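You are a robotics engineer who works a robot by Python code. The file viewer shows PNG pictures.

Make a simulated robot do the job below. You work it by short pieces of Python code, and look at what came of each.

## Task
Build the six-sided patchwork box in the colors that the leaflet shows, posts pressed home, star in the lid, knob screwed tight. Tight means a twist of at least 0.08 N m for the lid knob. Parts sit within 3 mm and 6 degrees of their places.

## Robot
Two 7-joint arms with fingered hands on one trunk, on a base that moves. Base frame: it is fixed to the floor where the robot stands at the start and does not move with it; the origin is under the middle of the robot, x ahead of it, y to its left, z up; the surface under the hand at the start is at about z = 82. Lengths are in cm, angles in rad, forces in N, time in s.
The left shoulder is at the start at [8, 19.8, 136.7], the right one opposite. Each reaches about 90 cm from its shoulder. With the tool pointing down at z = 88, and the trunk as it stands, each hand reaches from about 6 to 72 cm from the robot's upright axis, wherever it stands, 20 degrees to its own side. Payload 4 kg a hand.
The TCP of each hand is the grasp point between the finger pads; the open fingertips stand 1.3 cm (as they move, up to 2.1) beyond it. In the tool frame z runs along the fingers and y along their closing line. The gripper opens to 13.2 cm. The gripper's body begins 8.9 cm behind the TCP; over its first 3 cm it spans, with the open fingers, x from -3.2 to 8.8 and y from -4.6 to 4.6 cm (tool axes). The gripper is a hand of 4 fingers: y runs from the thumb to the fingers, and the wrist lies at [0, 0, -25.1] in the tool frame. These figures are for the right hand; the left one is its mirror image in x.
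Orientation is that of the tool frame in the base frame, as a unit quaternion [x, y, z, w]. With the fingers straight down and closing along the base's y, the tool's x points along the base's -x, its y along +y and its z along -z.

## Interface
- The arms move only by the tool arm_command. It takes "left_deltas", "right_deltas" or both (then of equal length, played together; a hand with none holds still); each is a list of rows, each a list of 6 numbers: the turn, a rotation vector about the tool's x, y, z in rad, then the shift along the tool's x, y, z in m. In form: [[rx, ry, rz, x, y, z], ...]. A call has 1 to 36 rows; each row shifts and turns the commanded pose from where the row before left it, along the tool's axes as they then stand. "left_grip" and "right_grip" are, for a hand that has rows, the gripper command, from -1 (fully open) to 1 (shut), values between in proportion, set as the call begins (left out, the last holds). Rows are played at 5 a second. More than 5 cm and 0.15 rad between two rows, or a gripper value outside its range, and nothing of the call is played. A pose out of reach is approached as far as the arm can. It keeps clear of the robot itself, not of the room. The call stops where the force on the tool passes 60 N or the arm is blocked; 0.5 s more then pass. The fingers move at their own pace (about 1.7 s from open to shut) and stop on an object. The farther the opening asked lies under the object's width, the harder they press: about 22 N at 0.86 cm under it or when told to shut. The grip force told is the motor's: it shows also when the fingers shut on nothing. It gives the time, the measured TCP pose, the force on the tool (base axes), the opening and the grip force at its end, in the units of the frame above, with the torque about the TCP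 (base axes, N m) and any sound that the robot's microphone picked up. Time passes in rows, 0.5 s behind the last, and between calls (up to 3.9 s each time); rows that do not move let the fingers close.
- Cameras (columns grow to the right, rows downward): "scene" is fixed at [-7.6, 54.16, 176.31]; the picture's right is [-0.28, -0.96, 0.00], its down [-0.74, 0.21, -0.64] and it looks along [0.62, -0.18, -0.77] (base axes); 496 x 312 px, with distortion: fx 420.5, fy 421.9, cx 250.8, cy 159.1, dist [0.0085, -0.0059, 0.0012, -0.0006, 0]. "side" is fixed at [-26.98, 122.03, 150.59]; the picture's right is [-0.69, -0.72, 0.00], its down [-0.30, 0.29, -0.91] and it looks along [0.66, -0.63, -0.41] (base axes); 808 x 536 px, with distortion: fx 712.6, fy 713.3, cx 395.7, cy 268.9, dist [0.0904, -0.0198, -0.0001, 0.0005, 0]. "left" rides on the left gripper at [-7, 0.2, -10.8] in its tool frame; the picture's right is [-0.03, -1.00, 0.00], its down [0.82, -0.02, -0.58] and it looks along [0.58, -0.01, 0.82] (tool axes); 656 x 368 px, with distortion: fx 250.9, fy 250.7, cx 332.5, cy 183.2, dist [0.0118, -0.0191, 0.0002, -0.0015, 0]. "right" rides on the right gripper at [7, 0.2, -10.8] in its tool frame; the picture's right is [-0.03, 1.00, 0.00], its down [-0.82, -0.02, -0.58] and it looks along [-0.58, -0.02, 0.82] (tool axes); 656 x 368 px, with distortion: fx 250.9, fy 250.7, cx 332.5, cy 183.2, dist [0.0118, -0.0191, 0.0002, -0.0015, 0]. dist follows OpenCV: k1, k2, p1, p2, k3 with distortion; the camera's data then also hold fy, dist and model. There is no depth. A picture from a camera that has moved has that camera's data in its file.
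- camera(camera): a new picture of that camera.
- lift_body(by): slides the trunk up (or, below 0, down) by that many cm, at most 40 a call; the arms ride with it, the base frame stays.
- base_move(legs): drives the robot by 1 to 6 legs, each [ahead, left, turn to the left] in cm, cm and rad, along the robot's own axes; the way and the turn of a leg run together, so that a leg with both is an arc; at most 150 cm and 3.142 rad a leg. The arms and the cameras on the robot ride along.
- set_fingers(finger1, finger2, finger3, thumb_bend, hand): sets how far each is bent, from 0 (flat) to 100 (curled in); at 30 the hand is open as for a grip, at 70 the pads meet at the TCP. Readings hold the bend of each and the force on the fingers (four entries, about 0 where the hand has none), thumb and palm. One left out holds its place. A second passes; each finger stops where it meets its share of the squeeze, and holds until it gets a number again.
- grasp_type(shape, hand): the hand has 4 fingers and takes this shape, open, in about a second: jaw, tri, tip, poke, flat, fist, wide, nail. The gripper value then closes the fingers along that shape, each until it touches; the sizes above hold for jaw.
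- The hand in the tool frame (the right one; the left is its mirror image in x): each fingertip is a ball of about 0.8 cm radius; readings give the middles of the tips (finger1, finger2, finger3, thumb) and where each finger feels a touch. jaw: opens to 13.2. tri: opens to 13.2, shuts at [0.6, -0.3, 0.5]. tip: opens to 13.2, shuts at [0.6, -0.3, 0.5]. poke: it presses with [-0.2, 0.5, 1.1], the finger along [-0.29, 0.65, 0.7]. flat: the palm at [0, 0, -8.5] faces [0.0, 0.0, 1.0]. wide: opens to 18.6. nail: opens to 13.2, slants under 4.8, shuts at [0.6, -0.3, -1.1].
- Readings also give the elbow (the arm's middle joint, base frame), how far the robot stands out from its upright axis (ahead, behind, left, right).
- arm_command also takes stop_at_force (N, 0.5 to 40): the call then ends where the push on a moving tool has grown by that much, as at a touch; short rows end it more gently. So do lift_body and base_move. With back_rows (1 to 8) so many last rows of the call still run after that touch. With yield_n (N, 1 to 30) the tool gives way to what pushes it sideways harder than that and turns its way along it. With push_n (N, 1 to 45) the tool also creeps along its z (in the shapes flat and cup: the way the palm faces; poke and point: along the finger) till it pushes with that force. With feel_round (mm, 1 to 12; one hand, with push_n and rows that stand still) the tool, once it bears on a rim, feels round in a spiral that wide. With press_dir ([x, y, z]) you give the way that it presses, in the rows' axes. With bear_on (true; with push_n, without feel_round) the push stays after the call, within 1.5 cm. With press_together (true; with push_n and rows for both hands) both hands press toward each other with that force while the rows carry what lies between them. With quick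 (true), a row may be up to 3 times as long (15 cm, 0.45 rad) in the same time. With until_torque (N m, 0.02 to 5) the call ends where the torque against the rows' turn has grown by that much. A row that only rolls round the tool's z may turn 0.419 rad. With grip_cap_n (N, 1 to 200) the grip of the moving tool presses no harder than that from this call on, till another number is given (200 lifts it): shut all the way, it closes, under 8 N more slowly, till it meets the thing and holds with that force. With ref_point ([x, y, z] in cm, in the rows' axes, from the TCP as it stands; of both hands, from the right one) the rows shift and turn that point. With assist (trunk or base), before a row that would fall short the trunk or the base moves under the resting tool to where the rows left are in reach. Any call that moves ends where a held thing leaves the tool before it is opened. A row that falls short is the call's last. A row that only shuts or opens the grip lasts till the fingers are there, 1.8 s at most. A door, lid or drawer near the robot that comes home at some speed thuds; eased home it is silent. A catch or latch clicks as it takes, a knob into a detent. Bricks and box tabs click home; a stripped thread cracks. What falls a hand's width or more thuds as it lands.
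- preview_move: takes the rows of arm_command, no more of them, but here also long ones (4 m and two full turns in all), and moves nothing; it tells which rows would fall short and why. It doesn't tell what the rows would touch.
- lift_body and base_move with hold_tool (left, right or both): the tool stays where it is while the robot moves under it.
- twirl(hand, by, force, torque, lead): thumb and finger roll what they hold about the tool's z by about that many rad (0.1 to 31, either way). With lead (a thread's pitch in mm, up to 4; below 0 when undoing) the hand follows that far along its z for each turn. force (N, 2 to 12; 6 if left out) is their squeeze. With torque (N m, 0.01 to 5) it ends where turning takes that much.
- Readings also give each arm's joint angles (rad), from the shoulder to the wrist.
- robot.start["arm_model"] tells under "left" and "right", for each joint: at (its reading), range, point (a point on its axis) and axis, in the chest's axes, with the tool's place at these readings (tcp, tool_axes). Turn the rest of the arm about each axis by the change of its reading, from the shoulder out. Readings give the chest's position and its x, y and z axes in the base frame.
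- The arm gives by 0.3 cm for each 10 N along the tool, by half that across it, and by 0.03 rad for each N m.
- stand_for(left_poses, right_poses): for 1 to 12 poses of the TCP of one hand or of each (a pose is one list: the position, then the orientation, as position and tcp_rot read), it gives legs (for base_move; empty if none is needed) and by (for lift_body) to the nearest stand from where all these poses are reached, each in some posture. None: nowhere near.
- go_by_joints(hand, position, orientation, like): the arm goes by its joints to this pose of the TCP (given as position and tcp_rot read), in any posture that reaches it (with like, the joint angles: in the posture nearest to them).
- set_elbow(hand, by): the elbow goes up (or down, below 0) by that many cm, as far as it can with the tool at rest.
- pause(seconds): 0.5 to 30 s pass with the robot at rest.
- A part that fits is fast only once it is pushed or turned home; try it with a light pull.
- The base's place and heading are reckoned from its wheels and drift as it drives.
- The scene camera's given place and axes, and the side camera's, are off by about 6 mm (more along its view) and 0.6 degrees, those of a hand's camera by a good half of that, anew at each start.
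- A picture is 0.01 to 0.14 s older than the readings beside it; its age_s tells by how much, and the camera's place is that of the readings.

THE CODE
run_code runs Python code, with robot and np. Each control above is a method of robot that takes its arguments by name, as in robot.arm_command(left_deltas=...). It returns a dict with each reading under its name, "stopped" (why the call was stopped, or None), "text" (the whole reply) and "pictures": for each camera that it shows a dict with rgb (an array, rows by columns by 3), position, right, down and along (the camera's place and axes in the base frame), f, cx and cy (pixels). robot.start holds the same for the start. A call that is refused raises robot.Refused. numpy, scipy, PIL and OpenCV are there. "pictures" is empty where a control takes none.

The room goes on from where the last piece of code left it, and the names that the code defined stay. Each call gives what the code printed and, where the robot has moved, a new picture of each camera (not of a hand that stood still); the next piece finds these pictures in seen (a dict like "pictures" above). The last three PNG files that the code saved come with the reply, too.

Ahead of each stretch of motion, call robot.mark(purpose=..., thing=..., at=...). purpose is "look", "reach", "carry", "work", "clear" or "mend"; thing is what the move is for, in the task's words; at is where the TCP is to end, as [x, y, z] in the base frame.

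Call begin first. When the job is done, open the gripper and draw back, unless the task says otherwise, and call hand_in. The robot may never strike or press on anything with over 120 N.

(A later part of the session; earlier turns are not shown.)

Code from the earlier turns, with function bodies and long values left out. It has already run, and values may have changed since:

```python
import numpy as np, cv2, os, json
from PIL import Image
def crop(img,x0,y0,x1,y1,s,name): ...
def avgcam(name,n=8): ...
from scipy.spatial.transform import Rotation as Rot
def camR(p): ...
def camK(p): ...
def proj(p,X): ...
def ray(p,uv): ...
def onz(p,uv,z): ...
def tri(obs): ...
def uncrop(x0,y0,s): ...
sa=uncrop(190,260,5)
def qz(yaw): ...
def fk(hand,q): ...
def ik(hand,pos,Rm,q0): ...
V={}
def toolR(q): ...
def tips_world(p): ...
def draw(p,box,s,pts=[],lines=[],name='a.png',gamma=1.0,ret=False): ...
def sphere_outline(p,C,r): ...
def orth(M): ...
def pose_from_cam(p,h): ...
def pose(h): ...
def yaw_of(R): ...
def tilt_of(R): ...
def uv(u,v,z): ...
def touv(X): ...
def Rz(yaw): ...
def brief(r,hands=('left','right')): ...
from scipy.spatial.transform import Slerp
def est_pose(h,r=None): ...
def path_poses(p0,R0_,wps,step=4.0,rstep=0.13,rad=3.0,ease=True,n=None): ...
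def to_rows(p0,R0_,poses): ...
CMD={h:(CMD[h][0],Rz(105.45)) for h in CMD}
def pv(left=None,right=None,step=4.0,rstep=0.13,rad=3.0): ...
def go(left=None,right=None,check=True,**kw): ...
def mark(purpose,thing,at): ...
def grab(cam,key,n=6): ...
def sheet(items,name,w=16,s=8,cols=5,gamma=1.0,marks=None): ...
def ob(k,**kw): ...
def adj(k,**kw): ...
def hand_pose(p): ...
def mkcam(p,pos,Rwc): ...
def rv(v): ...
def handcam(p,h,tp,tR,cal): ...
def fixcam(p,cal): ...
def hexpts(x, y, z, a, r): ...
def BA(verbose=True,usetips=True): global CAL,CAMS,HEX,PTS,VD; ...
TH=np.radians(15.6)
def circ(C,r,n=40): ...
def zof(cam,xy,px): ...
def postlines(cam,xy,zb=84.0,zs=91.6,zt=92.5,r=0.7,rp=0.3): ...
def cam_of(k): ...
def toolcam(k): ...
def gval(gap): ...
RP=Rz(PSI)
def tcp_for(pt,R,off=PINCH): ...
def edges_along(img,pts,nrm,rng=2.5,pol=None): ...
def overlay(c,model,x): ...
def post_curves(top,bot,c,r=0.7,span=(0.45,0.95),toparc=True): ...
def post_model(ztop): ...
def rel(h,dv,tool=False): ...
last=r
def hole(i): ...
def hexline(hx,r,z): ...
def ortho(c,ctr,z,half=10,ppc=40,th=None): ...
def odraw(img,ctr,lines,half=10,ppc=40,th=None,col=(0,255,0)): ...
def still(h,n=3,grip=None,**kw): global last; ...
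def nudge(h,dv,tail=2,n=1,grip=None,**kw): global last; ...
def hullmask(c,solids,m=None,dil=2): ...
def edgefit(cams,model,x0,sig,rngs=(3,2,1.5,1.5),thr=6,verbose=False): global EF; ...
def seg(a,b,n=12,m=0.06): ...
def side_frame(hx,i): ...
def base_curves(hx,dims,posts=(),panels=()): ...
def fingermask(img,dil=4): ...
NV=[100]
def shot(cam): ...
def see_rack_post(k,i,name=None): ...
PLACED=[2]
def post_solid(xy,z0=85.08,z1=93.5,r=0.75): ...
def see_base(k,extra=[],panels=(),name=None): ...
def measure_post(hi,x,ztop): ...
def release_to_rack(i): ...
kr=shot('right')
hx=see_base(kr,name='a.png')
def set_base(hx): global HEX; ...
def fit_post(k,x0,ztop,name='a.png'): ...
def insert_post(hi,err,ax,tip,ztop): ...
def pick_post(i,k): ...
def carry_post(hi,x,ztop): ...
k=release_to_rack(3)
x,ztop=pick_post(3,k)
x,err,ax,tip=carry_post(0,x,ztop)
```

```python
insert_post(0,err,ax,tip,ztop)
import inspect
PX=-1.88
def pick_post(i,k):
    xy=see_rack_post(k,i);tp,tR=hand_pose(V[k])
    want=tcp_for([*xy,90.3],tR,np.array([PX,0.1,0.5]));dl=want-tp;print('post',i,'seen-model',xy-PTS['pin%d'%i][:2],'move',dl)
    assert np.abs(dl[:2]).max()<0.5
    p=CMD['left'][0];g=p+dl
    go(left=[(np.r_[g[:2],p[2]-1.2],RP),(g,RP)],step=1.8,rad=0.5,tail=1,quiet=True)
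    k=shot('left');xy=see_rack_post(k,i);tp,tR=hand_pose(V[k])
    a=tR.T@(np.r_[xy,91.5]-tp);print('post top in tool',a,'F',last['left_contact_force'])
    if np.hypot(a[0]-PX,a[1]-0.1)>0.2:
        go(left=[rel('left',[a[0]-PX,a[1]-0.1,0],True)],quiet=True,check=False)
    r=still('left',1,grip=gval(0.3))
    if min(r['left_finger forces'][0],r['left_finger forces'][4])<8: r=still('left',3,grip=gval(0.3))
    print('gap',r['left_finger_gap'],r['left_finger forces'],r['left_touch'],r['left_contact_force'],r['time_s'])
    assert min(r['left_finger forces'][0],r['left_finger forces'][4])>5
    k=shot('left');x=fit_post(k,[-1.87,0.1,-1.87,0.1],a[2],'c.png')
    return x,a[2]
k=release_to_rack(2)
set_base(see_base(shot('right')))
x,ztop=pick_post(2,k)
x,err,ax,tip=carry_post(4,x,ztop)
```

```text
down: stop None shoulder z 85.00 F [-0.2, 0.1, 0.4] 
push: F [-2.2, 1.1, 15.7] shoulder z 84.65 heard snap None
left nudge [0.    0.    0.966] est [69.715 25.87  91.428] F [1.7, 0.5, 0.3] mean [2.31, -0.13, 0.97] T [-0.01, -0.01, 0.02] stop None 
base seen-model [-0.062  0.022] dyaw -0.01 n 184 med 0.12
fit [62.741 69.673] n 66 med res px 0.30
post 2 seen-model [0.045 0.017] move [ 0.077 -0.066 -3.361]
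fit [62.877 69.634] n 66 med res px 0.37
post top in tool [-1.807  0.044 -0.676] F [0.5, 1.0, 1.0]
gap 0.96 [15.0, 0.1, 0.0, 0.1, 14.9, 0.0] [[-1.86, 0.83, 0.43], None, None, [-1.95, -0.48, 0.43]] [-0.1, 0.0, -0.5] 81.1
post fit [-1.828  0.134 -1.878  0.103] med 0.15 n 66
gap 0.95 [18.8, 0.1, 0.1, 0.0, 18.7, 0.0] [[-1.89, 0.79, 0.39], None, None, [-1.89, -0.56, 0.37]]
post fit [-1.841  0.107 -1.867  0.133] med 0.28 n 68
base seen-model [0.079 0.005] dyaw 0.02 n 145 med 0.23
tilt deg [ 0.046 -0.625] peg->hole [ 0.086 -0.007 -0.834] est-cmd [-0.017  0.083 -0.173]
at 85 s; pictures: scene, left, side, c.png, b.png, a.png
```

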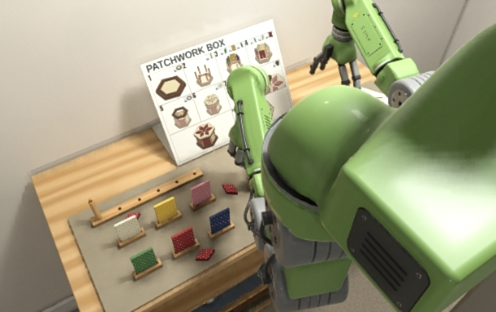

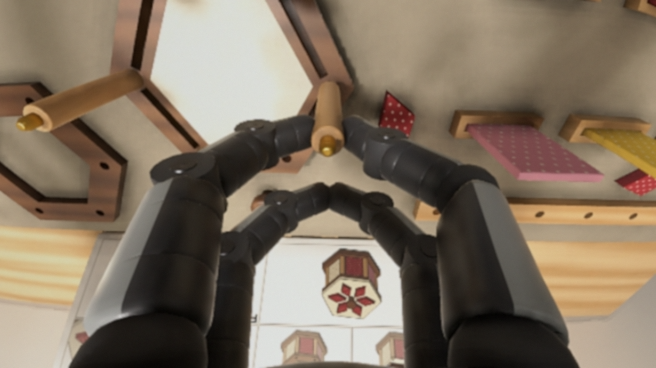

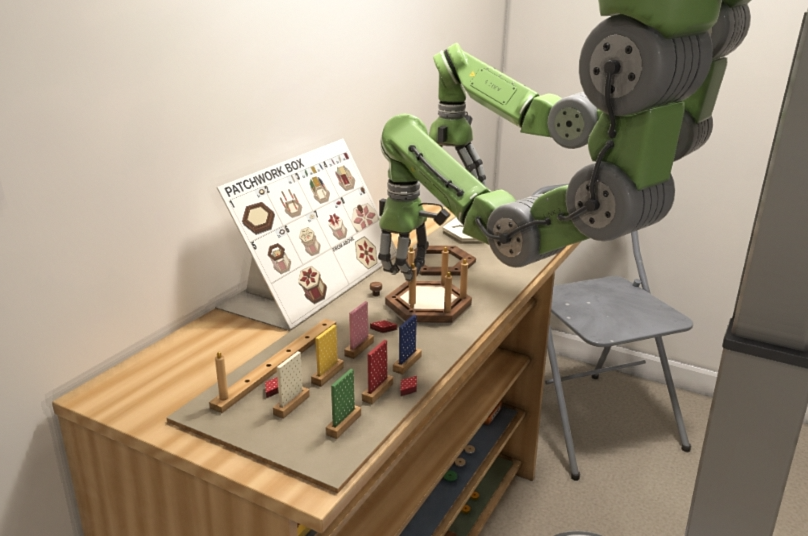

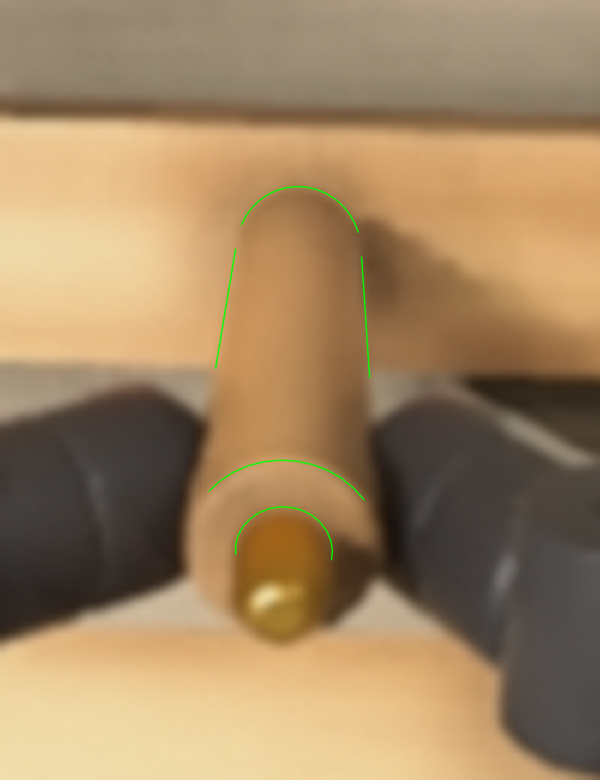

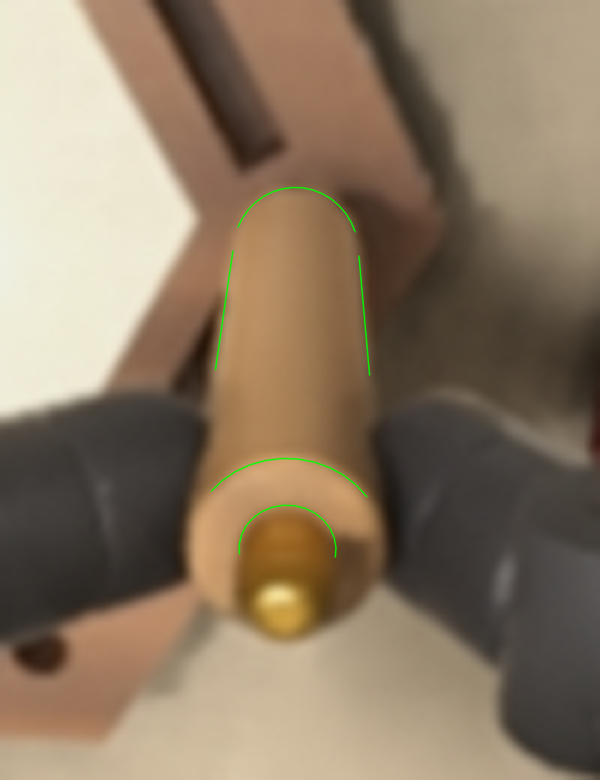

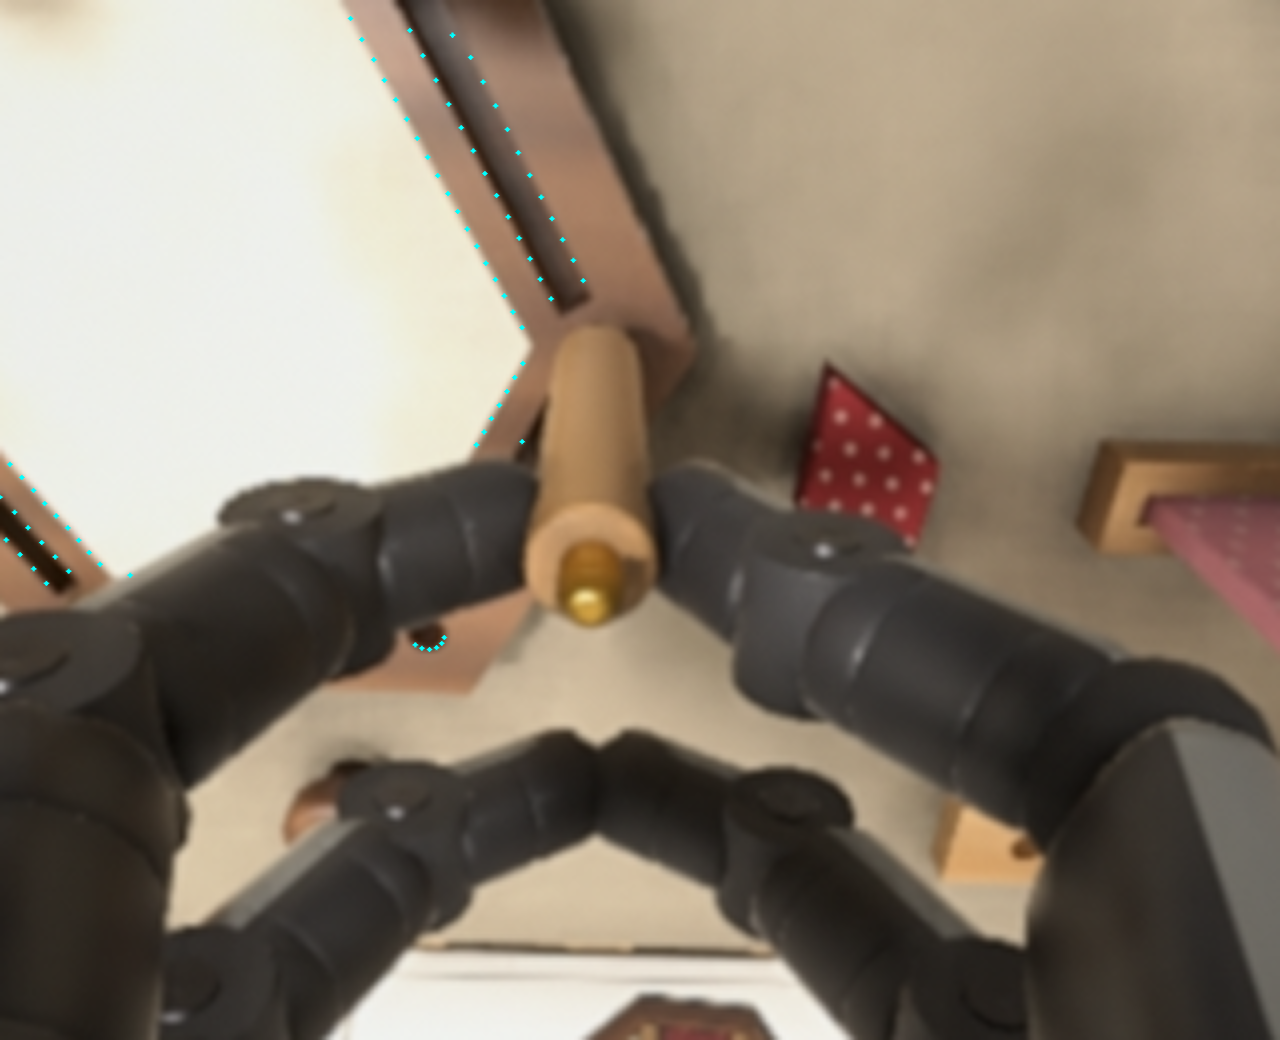

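```python
ks=shot('side')
a=V['SD0']['rgb'][290:400,300:430].astype(int);b=V[ks]['rgb'][290:400,300:430].astype(int)
Image.fromarray(cv2.resize(np.hstack([a,b,np.clip(np.abs(a-b)*3,0,255)]).astype(np.uint8),None,fx=3.3,fy=3.3,interpolation=cv2.INTER_CUBIC)).save('d.png')
for n in['pinkL','pinkR','yelL','yelR','whL','whR','grnL','grnR','redL','redR','bluL','bluR','pin1']:print(n,touv(PTS[n]))
insert_post(4,err,ax,tip,ztop)
k=release_to_rack(1)
set_base(see_base(shot('right')))
x,ztop=pick_post(1,k)
x,err,ax,tip=carry_post(5,x,ztop)
Image.open('d.png').save('c.png')
```

```text
pinkL [ 3.003 23.656 91.544]
pinkR [ 3.027 18.38  91.529]
yelL [ 2.999 33.684 91.555]
yelR [ 2.956 28.338 91.525]
whL [ 2.986 43.651 91.543]
whR [ 2.888 38.491 91.533]
grnL [-7.002 43.588 91.548]
grnR [-7.001 38.473 91.504]
redL [-6.988 33.636 91.542]
redR [-7.031 28.397 91.513]
bluL [-7.013 23.641 91.553]
bluR [-7.169 18.563 91.532]
pin1 [12.526 46.133 92.01 ]
down: stop None shoulder z 84.98 F [-0.3, 0.2, 0.0] 
push: F [-0.1, 2.1, 15.5] shoulder z 84.58 heard snap None
left nudge [0.    0.    0.954] est [61.392 34.576 91.564] F [3.0, 1.4, -0.4] mean [2.84, 1.31, 0.1] T [-0.01, -0.04, 0.01] stop None 
base seen-model [0.084 0.002] dyaw 0.23 n 154 med 0.11
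fit [61.329 74.967] n 67 med res px 0.35
post 1 seen-model [ 0.128 -0.012] move [ 0.154 -0.082 -3.578]
fit [61.453 74.869] n 68 med res px 0.29
post top in tool [-1.82   0.129 -0.627] F [-0.3, 0.2, 0.3]
gap 0.8 [14.7, 0.0, 0.0, 0.0, 14.7, 0.1] [[-1.89, 0.88, 0.46], None, None, [-2.0, -0.63, 0.5]] [-0.1, -0.4, 0.4] 96.9
post fit [-1.875  0.059 -1.91   0.131] med 0.33 n 64
gap 0.73 [20.1, 0.0, 0.0, 0.0, 20.1, 0.0] [[-1.93, 0.81, 0.51], None, None, [-1.92, -0.62, 0.45]]
post fit [-1.888  0.081 -1.883  0.065] med 0.31 n 68
base seen-model [ 0.036 -0.056] dyaw -0.55 n 83 med 0.20
tilt deg [-0.203  0.023] peg->hole [ 0.17  -0.091 -1.18 ] est-cmd [-0.06  -0.016  0.165]
at 102 s; pictures: scene, left, side, b.png, a.png, c.png
```

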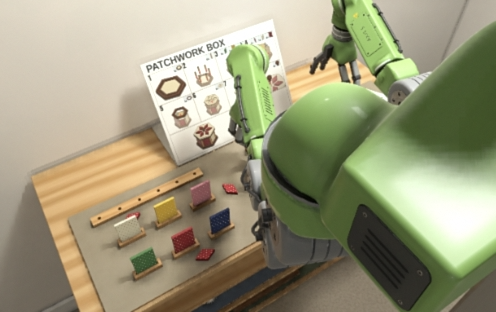

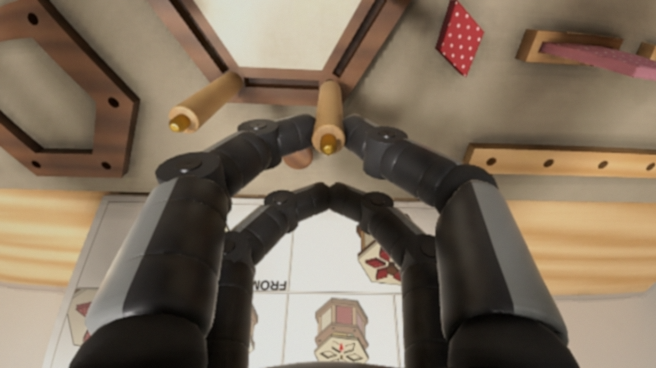

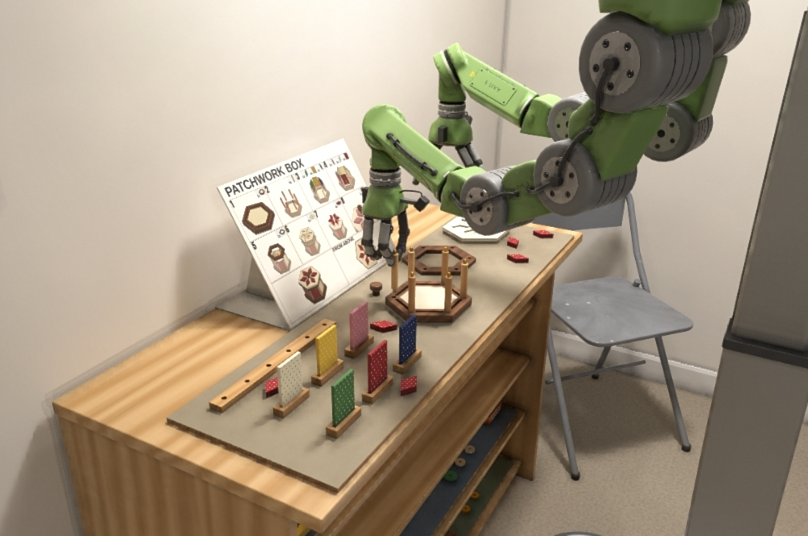

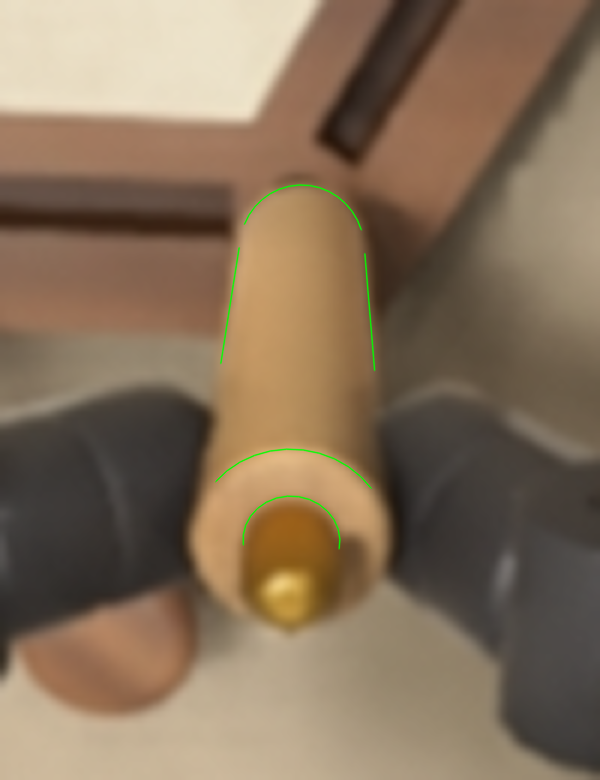

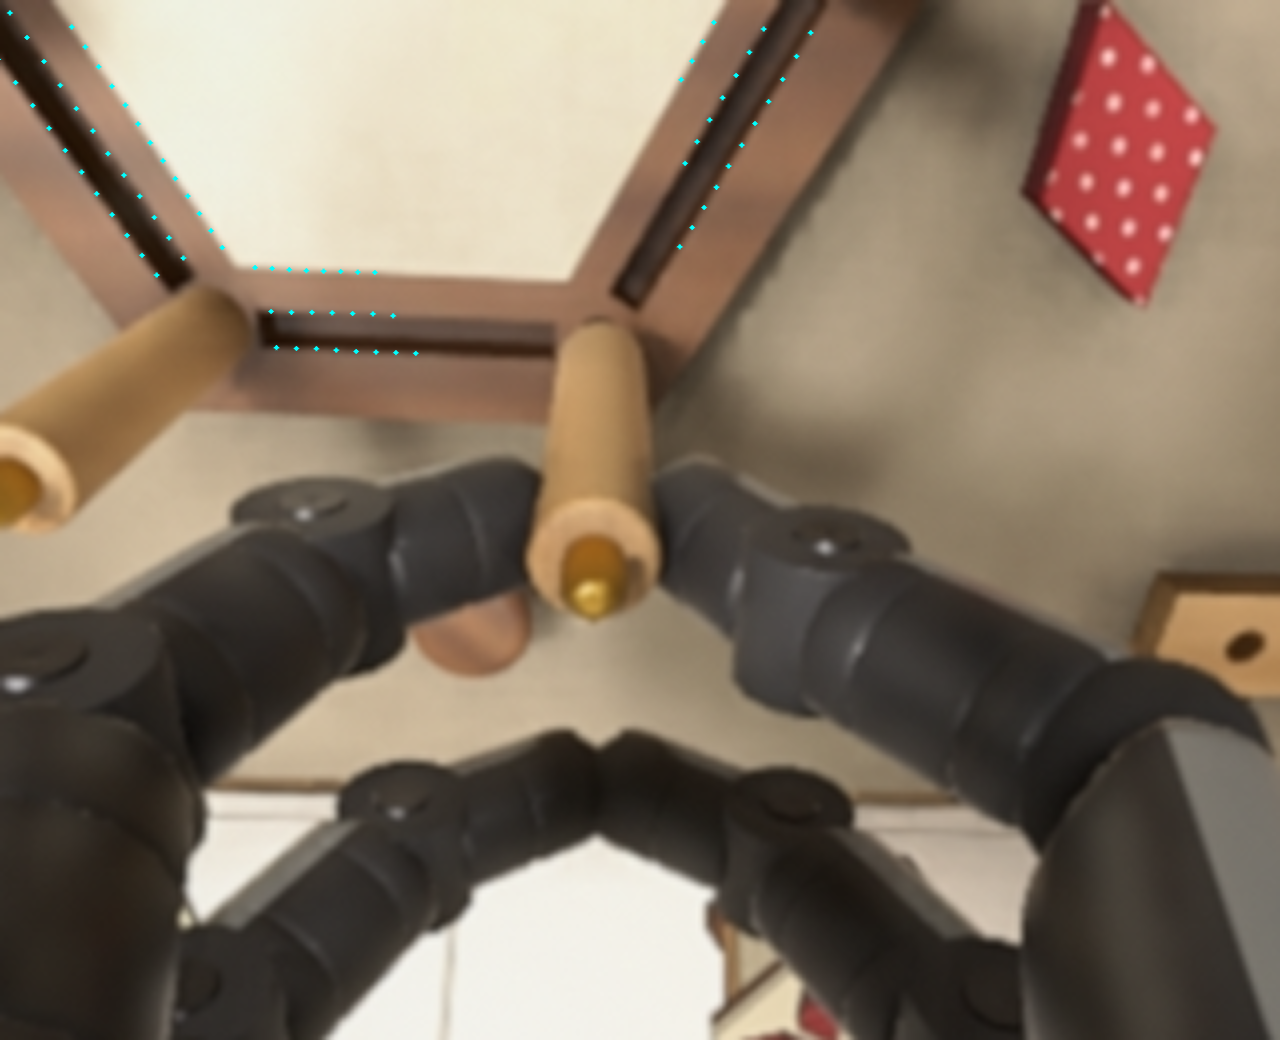

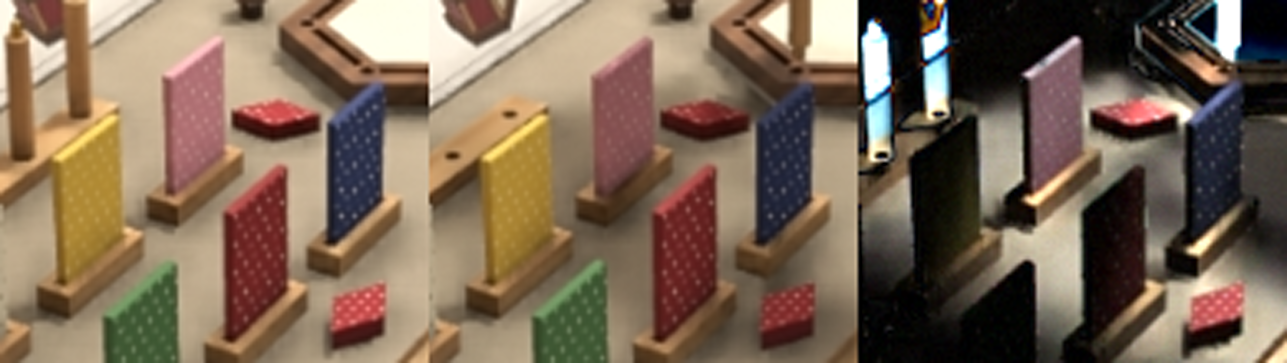

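```python
insert_post(5,err,ax,tip,ztop)
p0,R=CMD['left']
mark("clear","post",np.r_[p0[:2],96.0])
go(left=[(np.r_[p0[:2],96.0],R)],lgrip=gval(2.5),head=3,step=2.2,ease=False,check=False)
kl=shot('left');ks=shot('side');kr=shot('right')
hx=see_base(kl);hx2=see_base(kr)
C=cam_of(ks);q=proj(C,hole(3))[0]
draw(C,(370,235,490,335),9,[],sum([postlines(C,hole(i),85.0,92.4,93.4) for i in range(6)],[]),name='a.png')
```

```text
down: stop None shoulder z 84.81 F [-0.1, -0.7, 1.9] 
push: F [-3.2, 1.5, 16.2] shoulder z 84.58 heard snap None
left nudge [0.    0.    0.994] est [68.22  32.736 91.538] F [-0.6, 0.1, -0.9] mean [0.16, -0.08, -0.92] T [-0.03, 0.01, 0.05] stop None 
left rows 2 cmd [68.285 32.563 96.   ] est-cmd [ 0.066  0.092 -0.015] yaw 285.70 tilt [0.193 0.241]
t=108.2 stopped=None
 left pos [68.37, 32.66, 96.01] F [-0.1, 0.4, 1.0] T [0.0, 0.01, -0.01] gap 2.45 gf 0.0 ff [0.0, 0.1, 0.0, 0.1, 0.0, 0.0]
  left joints allow a turn about the tool's z of: [4.363, -2.094]
base seen-model [0.037 0.035] dyaw -0.09 n 88 med 0.14
base seen-model [-0.107 -0.018] dyaw 0.00 n 156 med 0.07
at 108 s; pictures: scene, left, side, a.png
```

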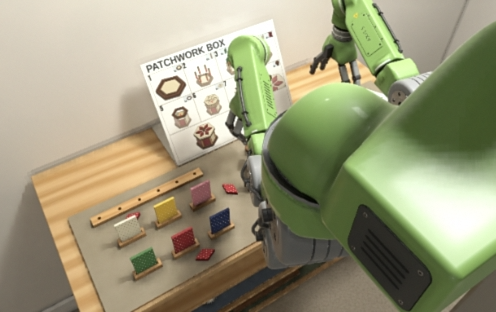

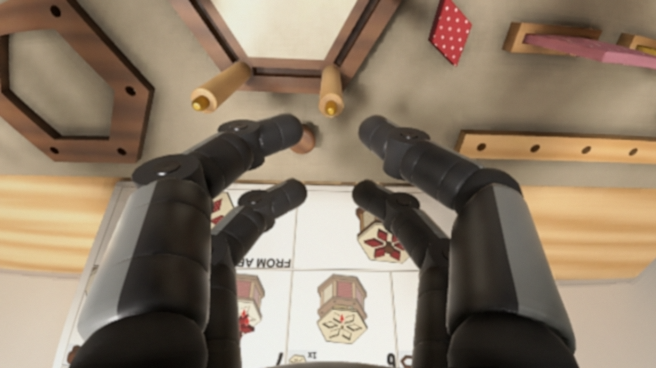

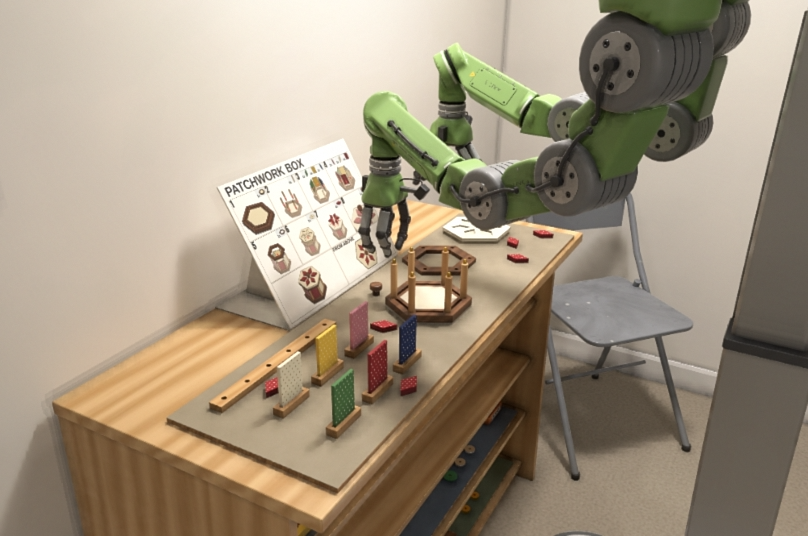

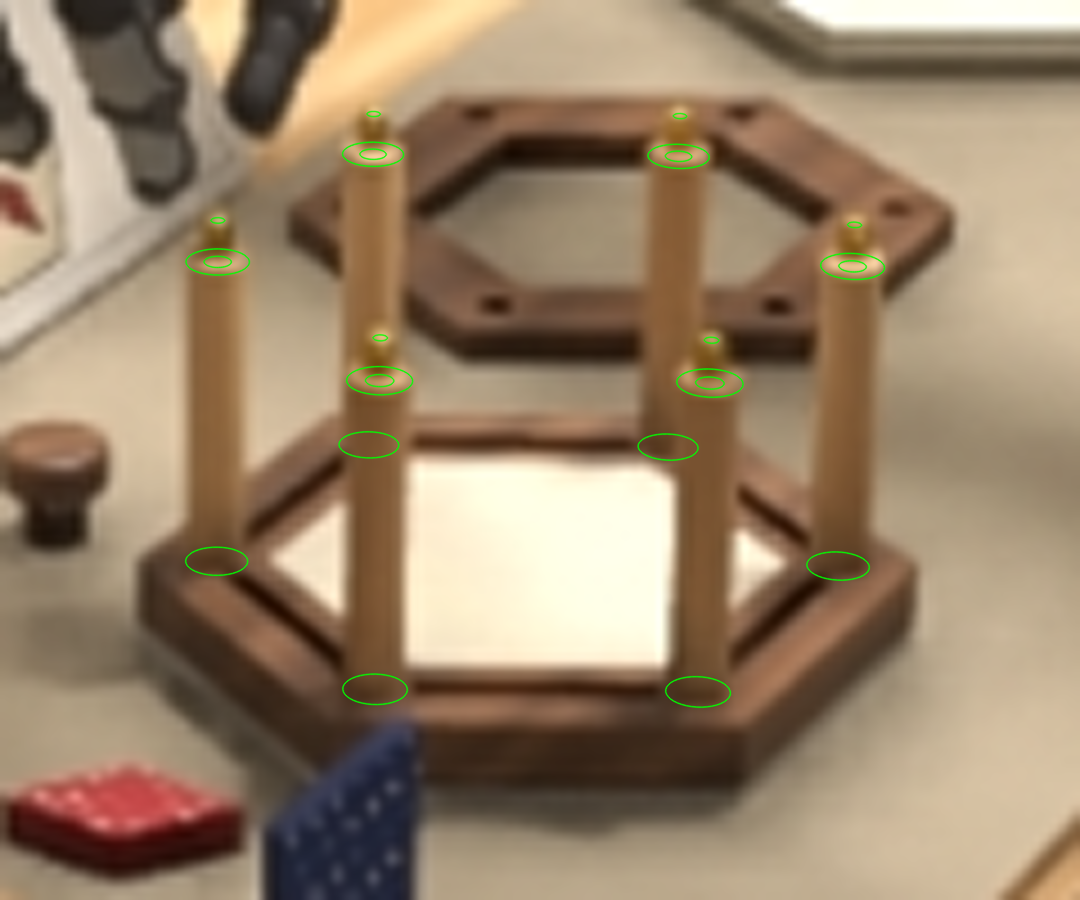

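```python
set_base((hx+hx2)/2)
def top_rect(cx,cy,z,a,w,t):
    n=np.array([np.cos(a),np.sin(a),0]);e=np.array([-n[1],n[0],0]);C=np.array([cx,cy,z])
    return [C+s1*e*w/2+s2*n*t/2 for s1,s2 in[(1,1),(1,-1),(-1,-1),(-1,1)]]
def rect_curves(q): return [seg(q[0],q[1],4,.25),seg(q[1],q[2],16),seg(q[2],q[3],4,.25),seg(q[3],q[0],16)]
PAN={}
for n in['pink','yel','wh','grn','red','blu']:PAN[n]=np.r_[(PTS[n+'L']+PTS[n+'R'])[:2]/2,91.54,TH]
for n,k in[('pink','L3'),('yel','L2'),('red','L3'),('pink',kl)]:
    c=cam_of(k) if k not in CAMS else dict(CAMS[k]);c['mask']=fingermask(c['rgb'],2)
    print(n,k,end=' ');edgefit([c],lambda x,c:rect_curves(top_rect(x[0],x[1],91.54,x[2],x[3],x[4])),[*PAN[n][:2],TH,5.2,0.5],[.3,.3,.05,.3,.2],verbose=True)
S=CAMS['SD0'];A=onz(S,[sa(727,857)],84.2)[0];print('holder',touv(A),zof(S,A,sa(729,893)),'panel foot',zof(S,PTS['grnL'],sa(722,833)))
def pv_long(h,wps):
    rows=to_rows(*CMD[h],wps);t=robot.preview_move(**{h+'_deltas':rows})['text'];return t.split('\n')[0]
def slot(i):
    m,t,n=side_frame(HEX[0],i);return m,np.degrees(np.arctan2(n[1],n[0]))
for n,i,ps in[('grn',4,255.6),('yel',5,195.6),('blu',0,135.6),('pink',3,135.6),('wh',1,255.6),('red',2,195.6)]:
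    c=PAN[n][:2];m,a=slot(i)
    print(n,'%.1f'%(a%180),pv_long('left',[(CMD['left'][0]+[0,0,1],RP),(np.r_[c,97],Rz(195.6)),(np.r_[c,90.85],Rz(195.6)),(np.r_[c,97],Rz(195.6)),(np.r_[c,100],Rz(195.6)),(np.r_[m[:2],101.8],Rz(ps)),(np.r_[m[:2],91.5],Rz(ps))]))
```

```text
pink L3 fit [58.76  48.199  0.281  5.212  0.552] n 40 med res px 0.09
yel L2 fit [56.084 57.815  0.278  5.329  0.598] n 38 med res px 0.07
red L3 fit [46.447 55.164  0.277  5.259  0.54 ] n 40 med res px 0.10
pink L126 fit [58.793 48.279  0.276  5.177  0.563] n 27 med res px 0.10
holder [-7.762 44.456 84.2  ] (np.float64(82.89), array([-0.149,  0.005])) panel foot (np.float64(84.21), array([ 0.088, -0.003]))
grn 75.0 every row is in reach
yel 15.0 every row is in reach
blu 135.0 every row is in reach
pink 135.0 every row is in reach
wh 75.0 every row is in reach
red 15.0 every row is in reach
at 108 s; pictures: scene, side
```

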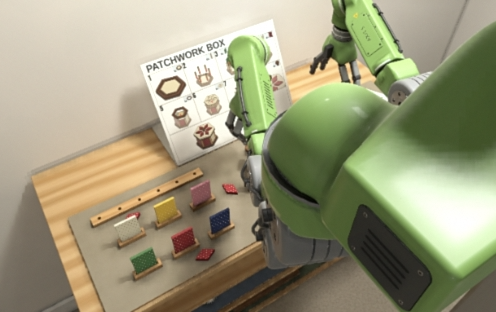

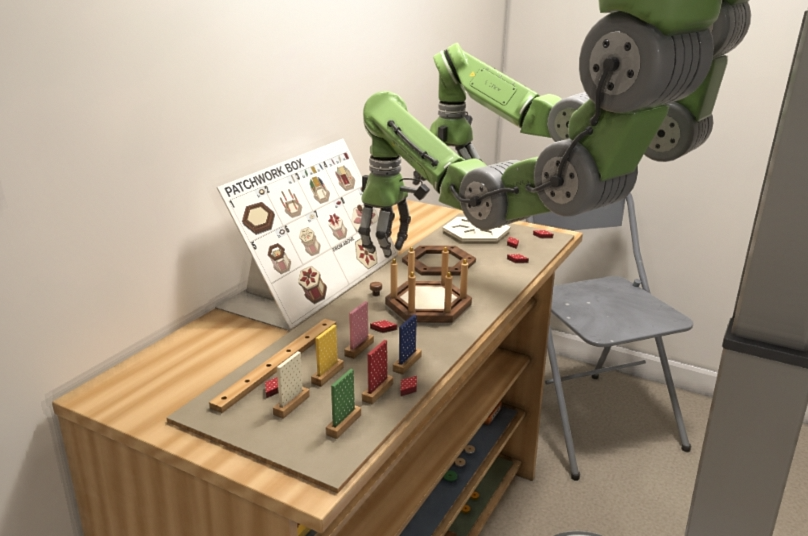

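```python
RQ=Rz(195.6)
mark("reach","green panel",np.r_[PAN['grn'][:2],90.85])
last=robot.grasp_type(shape='jaw',hand='left')
p0,R=CMD['left']
c=PAN['grn'][:2]
go(left=[(np.r_[p0[:2]*0.5+c*0.5,97],Rz(240)),(np.r_[c,95.5],Rz(198)),(np.r_[c,94.0],RQ)],lgrip=gval(2.2),tail=1,rad=4)
print(last['left_fingertips'])
k=shot('left')
def panel_curves(C,Rp,c,H=7.3,bottom=False,w=5.2,t=0.53):
    """C: top centre; Rp columns: along, normal, down"""
    e,n,dn=Rp.T
    if e@(c['position']-C)<0:e=-e
    q=[C+s1*e*w/2+s2*n*t/2 for s1,s2 in[(1,1),(1,-1),(-1,-1),(-1,1)]]
    out=[seg(q[0],q[1],4,.25),seg(q[1],q[2],20,.03),seg(q[2],q[3],4,.25),seg(q[3],q[0],20,.03),seg(q[0],q[0]+dn*H,14),seg(q[1],q[1]+dn*H,14)]
    if bottom: out.append(seg(q[0]+dn*H,q[1]+dn*H,5,.2))
    return out
def see_rack_panel(k,n,name='a.png'):
    c=cam_of(k);c['mask']=fingermask(c['rgb'],2) if n not in('blu',) else np.zeros(c['rgb'].shape[:2],np.uint8)
    m=lambda x,c:panel_curves(np.r_[x[:2],91.54],qz(x[2]).as_matrix()@rv([x[3],0,0]),c)
    x=edgefit([c],m,[*PAN[n][:2],TH,0],[.3,.3,.03,.02],rngs=(3,2,1.5))
    print(n,'seen-model',x[:2]-PAN[n][:2],'yaw %.2f lean %.2f'%tuple(np.degrees(x[2:])),'n',EF['n'],'med %.2f'%EF['med'])
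    if name:draw(c,(270,40,390,240),5,EF['pts'][0],overlay(c,m,x),name=name)
    return x
xg=see_rack_panel(k,'grn')
```

```text
left rows 14 cmd [43.765 64.812 94.   ] est-cmd [0.022 0.128 0.074] yaw 195.65 tilt [ 0.004 -0.325]
t=112.8 stopped=None
 left pos [43.71, 64.91, 94.04] F [-0.1, 0.8, -0.8] T [0.01, -0.01, -0.02] gap 2.18 gf 0.1 ff [0.0, 0.0, 0.0, 0.0, 0.0, 0.1]
  left joints allow a turn about the tool's z of: [1.745, -4.712]
[[-1.85, 1.91, 0.46], [1.78, 1.93, 0.53], [1.85, -1.93, 0.51], [-1.85, -1.83, 0.53]]
grn seen-model [ 0.071 -0.01 ] yaw 15.53 lean 0.29 n 76 med 0.49
at 113 s; pictures: scene, left, side, a.png
```

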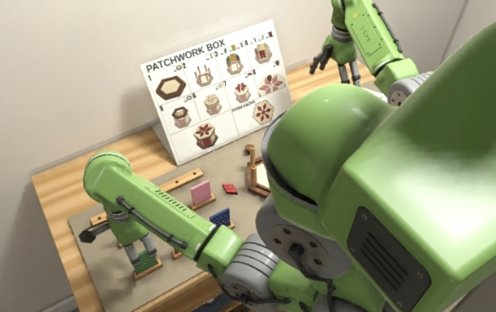

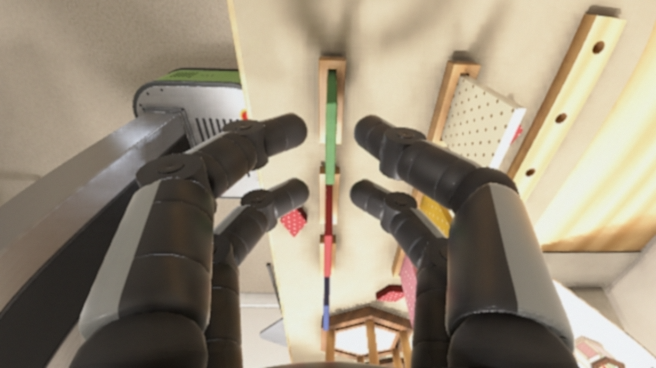

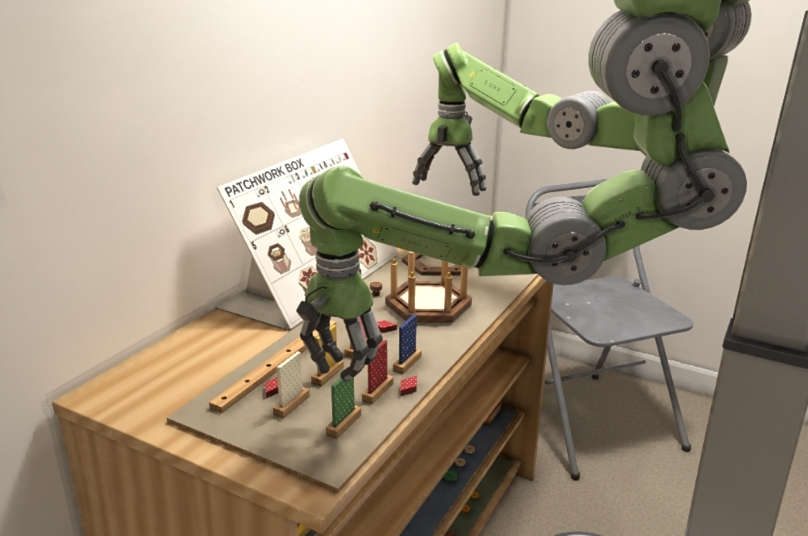

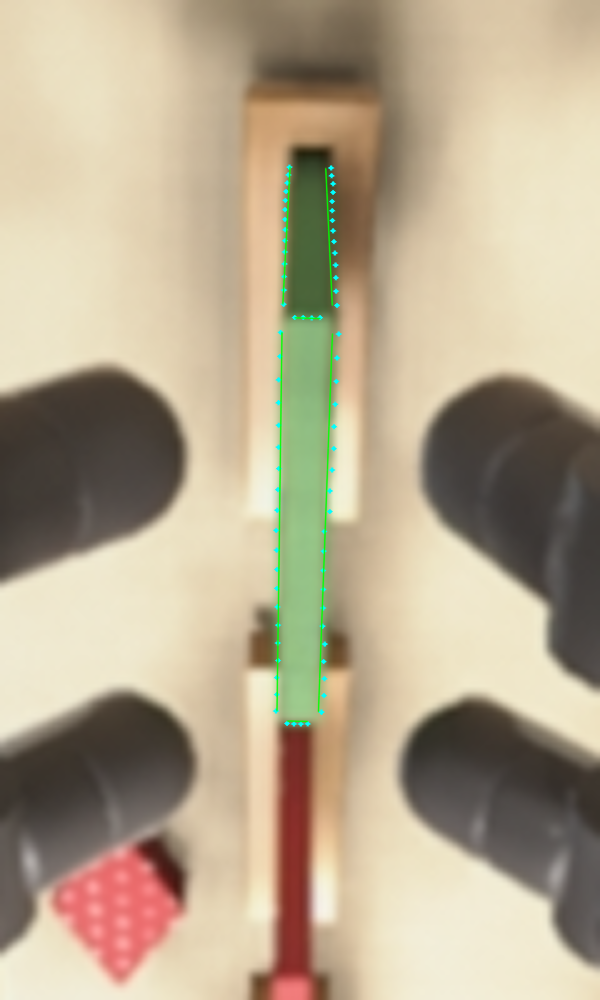

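```python
c=cam_of(k)
edgefit([c],lambda x,c:panel_curves(np.r_[x[:2],91.54],qz(x[2]).as_matrix()@rv([x[3],0,0]),c,w=x[4],t=x[5]),[*xg,5.2,0.58],[.3,.3,.03,.02,.2,.2],verbose=True)
panel_curves.__defaults__=(7.3,False,5.2,0.6)
def pick_panel(n,k):
    x=see_rack_panel(k,n,None);tp,tR=hand_pose(V[k])
    want=tcp_for([*x[:2],90.35],tR,np.array([0,0.03,0.5]));dl=want-tp;print('move',dl)
    assert np.abs(dl[:2]).max()<0.5
    p,R=CMD['left'];g=p+dl
    R2=rv([0,0,x[2]+np.pi-np.radians(yaw_of(tR))])@R
    go(left=[(np.r_[g[:2],p[2]-1.0],R2),(g,R2)],step=1.6,rad=0.5,tail=1,quiet=True)
    k=shot('left');x=see_rack_panel(k,n,None);tp,tR=hand_pose(V[k])
    a=tR.T@(np.r_[x[:2],91.54]-tp);print('panel top in tool',a,'F',last['left_contact_force'])
    if abs(a[1]-0.03)>0.15 or abs(a[0])>0.3:
        go(left=[rel('left',[a[0],a[1]-0.03,0],True)],quiet=True,check=False)
    r=still('left',1,grip=1.0)
    ff=r['left_finger forces']
    if min(ff[0],ff[1],ff[2],ff[4])<5: r=still('left',3,grip=1.0)
    print('gap',r['left_finger_gap'],r['left_finger forces'],r['left_touch'],r['left_contact_force'],r['left_torque'],r['time_s'])
    return a
a=pick_panel('grn',k)
def fit_panel(k,x0,H,bottom,name='b.png',sigz=0.03):
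    c=toolcam(k);c['mask']=fingermask(c['rgb'],2)
    m=lambda x,c:panel_curves(x[:3],rv(x[3:6]),c,H,bottom)
    x=edgefit([c],m,x0,[.3,.3,sigz,.05,.02,.05],rngs=(4,3,2,1.5))
    print('panel in tool',x[:3],'rot deg',np.degrees(x[3:6]),'n',EF['n'],'med %.2f'%EF['med'],'sd',EF['sd'][:3],np.degrees(EF['sd'][3:]))
    if name:draw(c,(280,30,380,250),5,EF['pts'][0],overlay(c,m,x),name=name)
    return x
k=shot('left');xp=fit_panel(k,[a[0],0.03,a[2],0,0,0],7.3,False)
```

```text
fit [43.858 64.793  0.27   0.002  5.247  0.611] n 76 med res px 0.16
grn seen-model [ 0.089 -0.005] yaw 15.47 lean 0.09 n 76 med 0.20
move [ 0.096 -0.122 -3.224]
grn seen-model [0.177 0.055] yaw 15.32 lean 0.45 n 76 med 0.25
panel top in tool [-0.048 -0.041 -0.804] F [-0.3, 1.1, -0.2]
gap 0.25 [7.0, 8.2, 8.1, 0.0, 7.2, 0.1] [[-1.78, 0.31, 0.53], [1.72, 0.27, 0.55], [1.79, -0.28, 0.48], [-1.76, -0.21, 0.48]] [0.7, 0.2, 0.2] [0.01, -0.02, -0.01] 116.0
panel in tool [-0.111 -0.016 -1.007] rot deg [-0.138 -0.065  0.026] n 61 med 0.16 sd [0.045 0.006 0.077] [0.184 0.661 0.208]
at 116 s; pictures: scene, left, side, b.png
```

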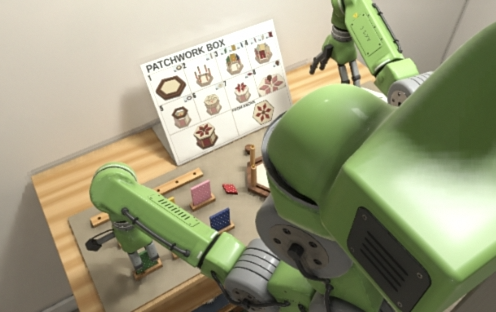

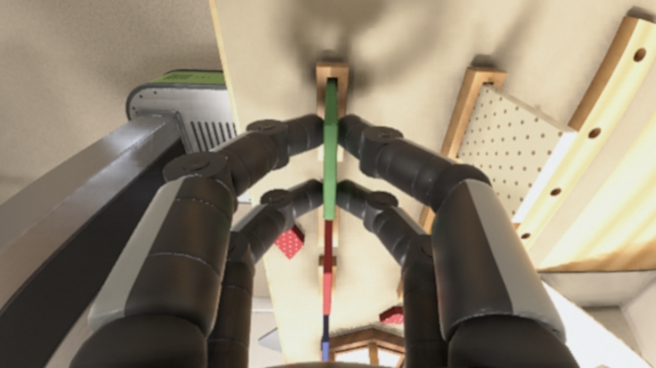

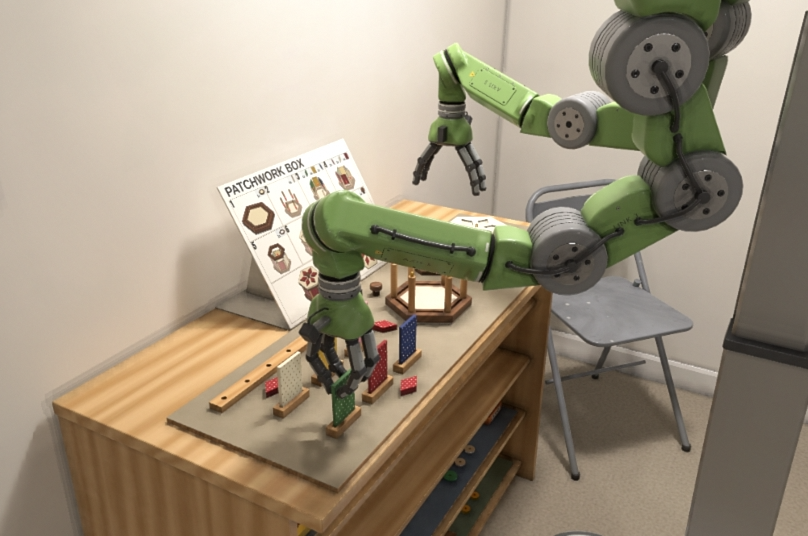

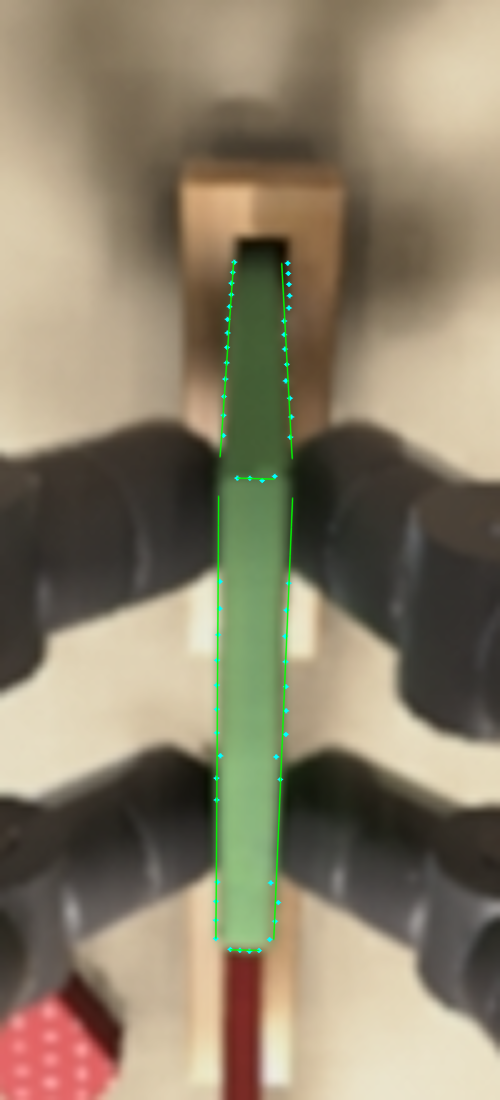

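```python
def carry_panel(n,i,ps,xp,zc=102.0):
    m,a=slot(i);ps=a+180*np.round((ps-a)/180)
    R2=Rz(ps)@rv(-0.7*np.array([xp[3],0,xp[5]]))
    off=xp[:3]+rv(xp[3:6])@[0,0,8.2]
    hv=np.r_[(m-R2@off)[:2],zc];p0,R=CMD['left']
    mark("carry",n+" panel",hv-[0,0,10.3])
    go(left=[(p0+[0,0,1.5],R),(np.r_[p0[:2],100.6],R),(np.r_[0.55*p0[:2]+0.45*hv[:2],zc],Slerp([0,1],Rot.from_matrix([R,R2]))(0.5).as_matrix()),(hv,R2)],rad=1.5,step=3.5,tail=1,quiet=True)
    print('gap',last['left_finger_gap'],last['left_finger forces'],last['left_touch'],last['left_contact_force'])
carry_panel('green',4,255.6,xp)
k=shot('left');ks=shot('side');kr=shot('right')
xp=fit_panel(k,xp,8.2,True,sigz=0.05)
tp,tR=hand_pose(V[k])
def panel_box(xp,tp,tR,H,w=5.22,t=0.58):
    R=tR@rv(xp[3:6]);C=tp+tR@xp[:3]
    return np.array([C+R@[s1*w/2,s2*t/2,h] for h in(0,H) for s1,s2 in[(1,1),(1,-1),(-1,-1),(-1,1)]])
def boxlines(c,B): return [proj(c,B[[0,1,2,3,0]]),proj(c,B[[4,5,6,7,4]])]+[proj(c,B[[i,i+4]]) for i in range(4)]
B=panel_box(xp,tp,tR,8.2)
for kk,nm in[(ks,'a.png'),(kr,'c.png')]:
    C=cam_of(kk);q=proj(C,B.mean(0))[0];draw(C,(q[0]-45,q[1]-50,q[0]+45,q[1]+50),9,[],boxlines(C,B),name=nm)
```

```text
gap 0.24 [19.0, 20.2, 20.0, 0.0, 19.3, 0.0] [[-1.77, 0.42, 0.4], [1.82, 0.33, 0.51], [1.8, -0.24, 0.48], [-1.84, -0.07, 0.45]] [-0.5, -0.6, 0.0]
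panel in tool [ 0.176  0.01  -0.145] rot deg [ 0.17  -0.838 -0.923] n 55 med 0.19 sd [0.031 0.007 0.042] [0.195 0.229 0.308]
at 120 s; pictures: scene, left, side, b.png, a.png, c.png
```

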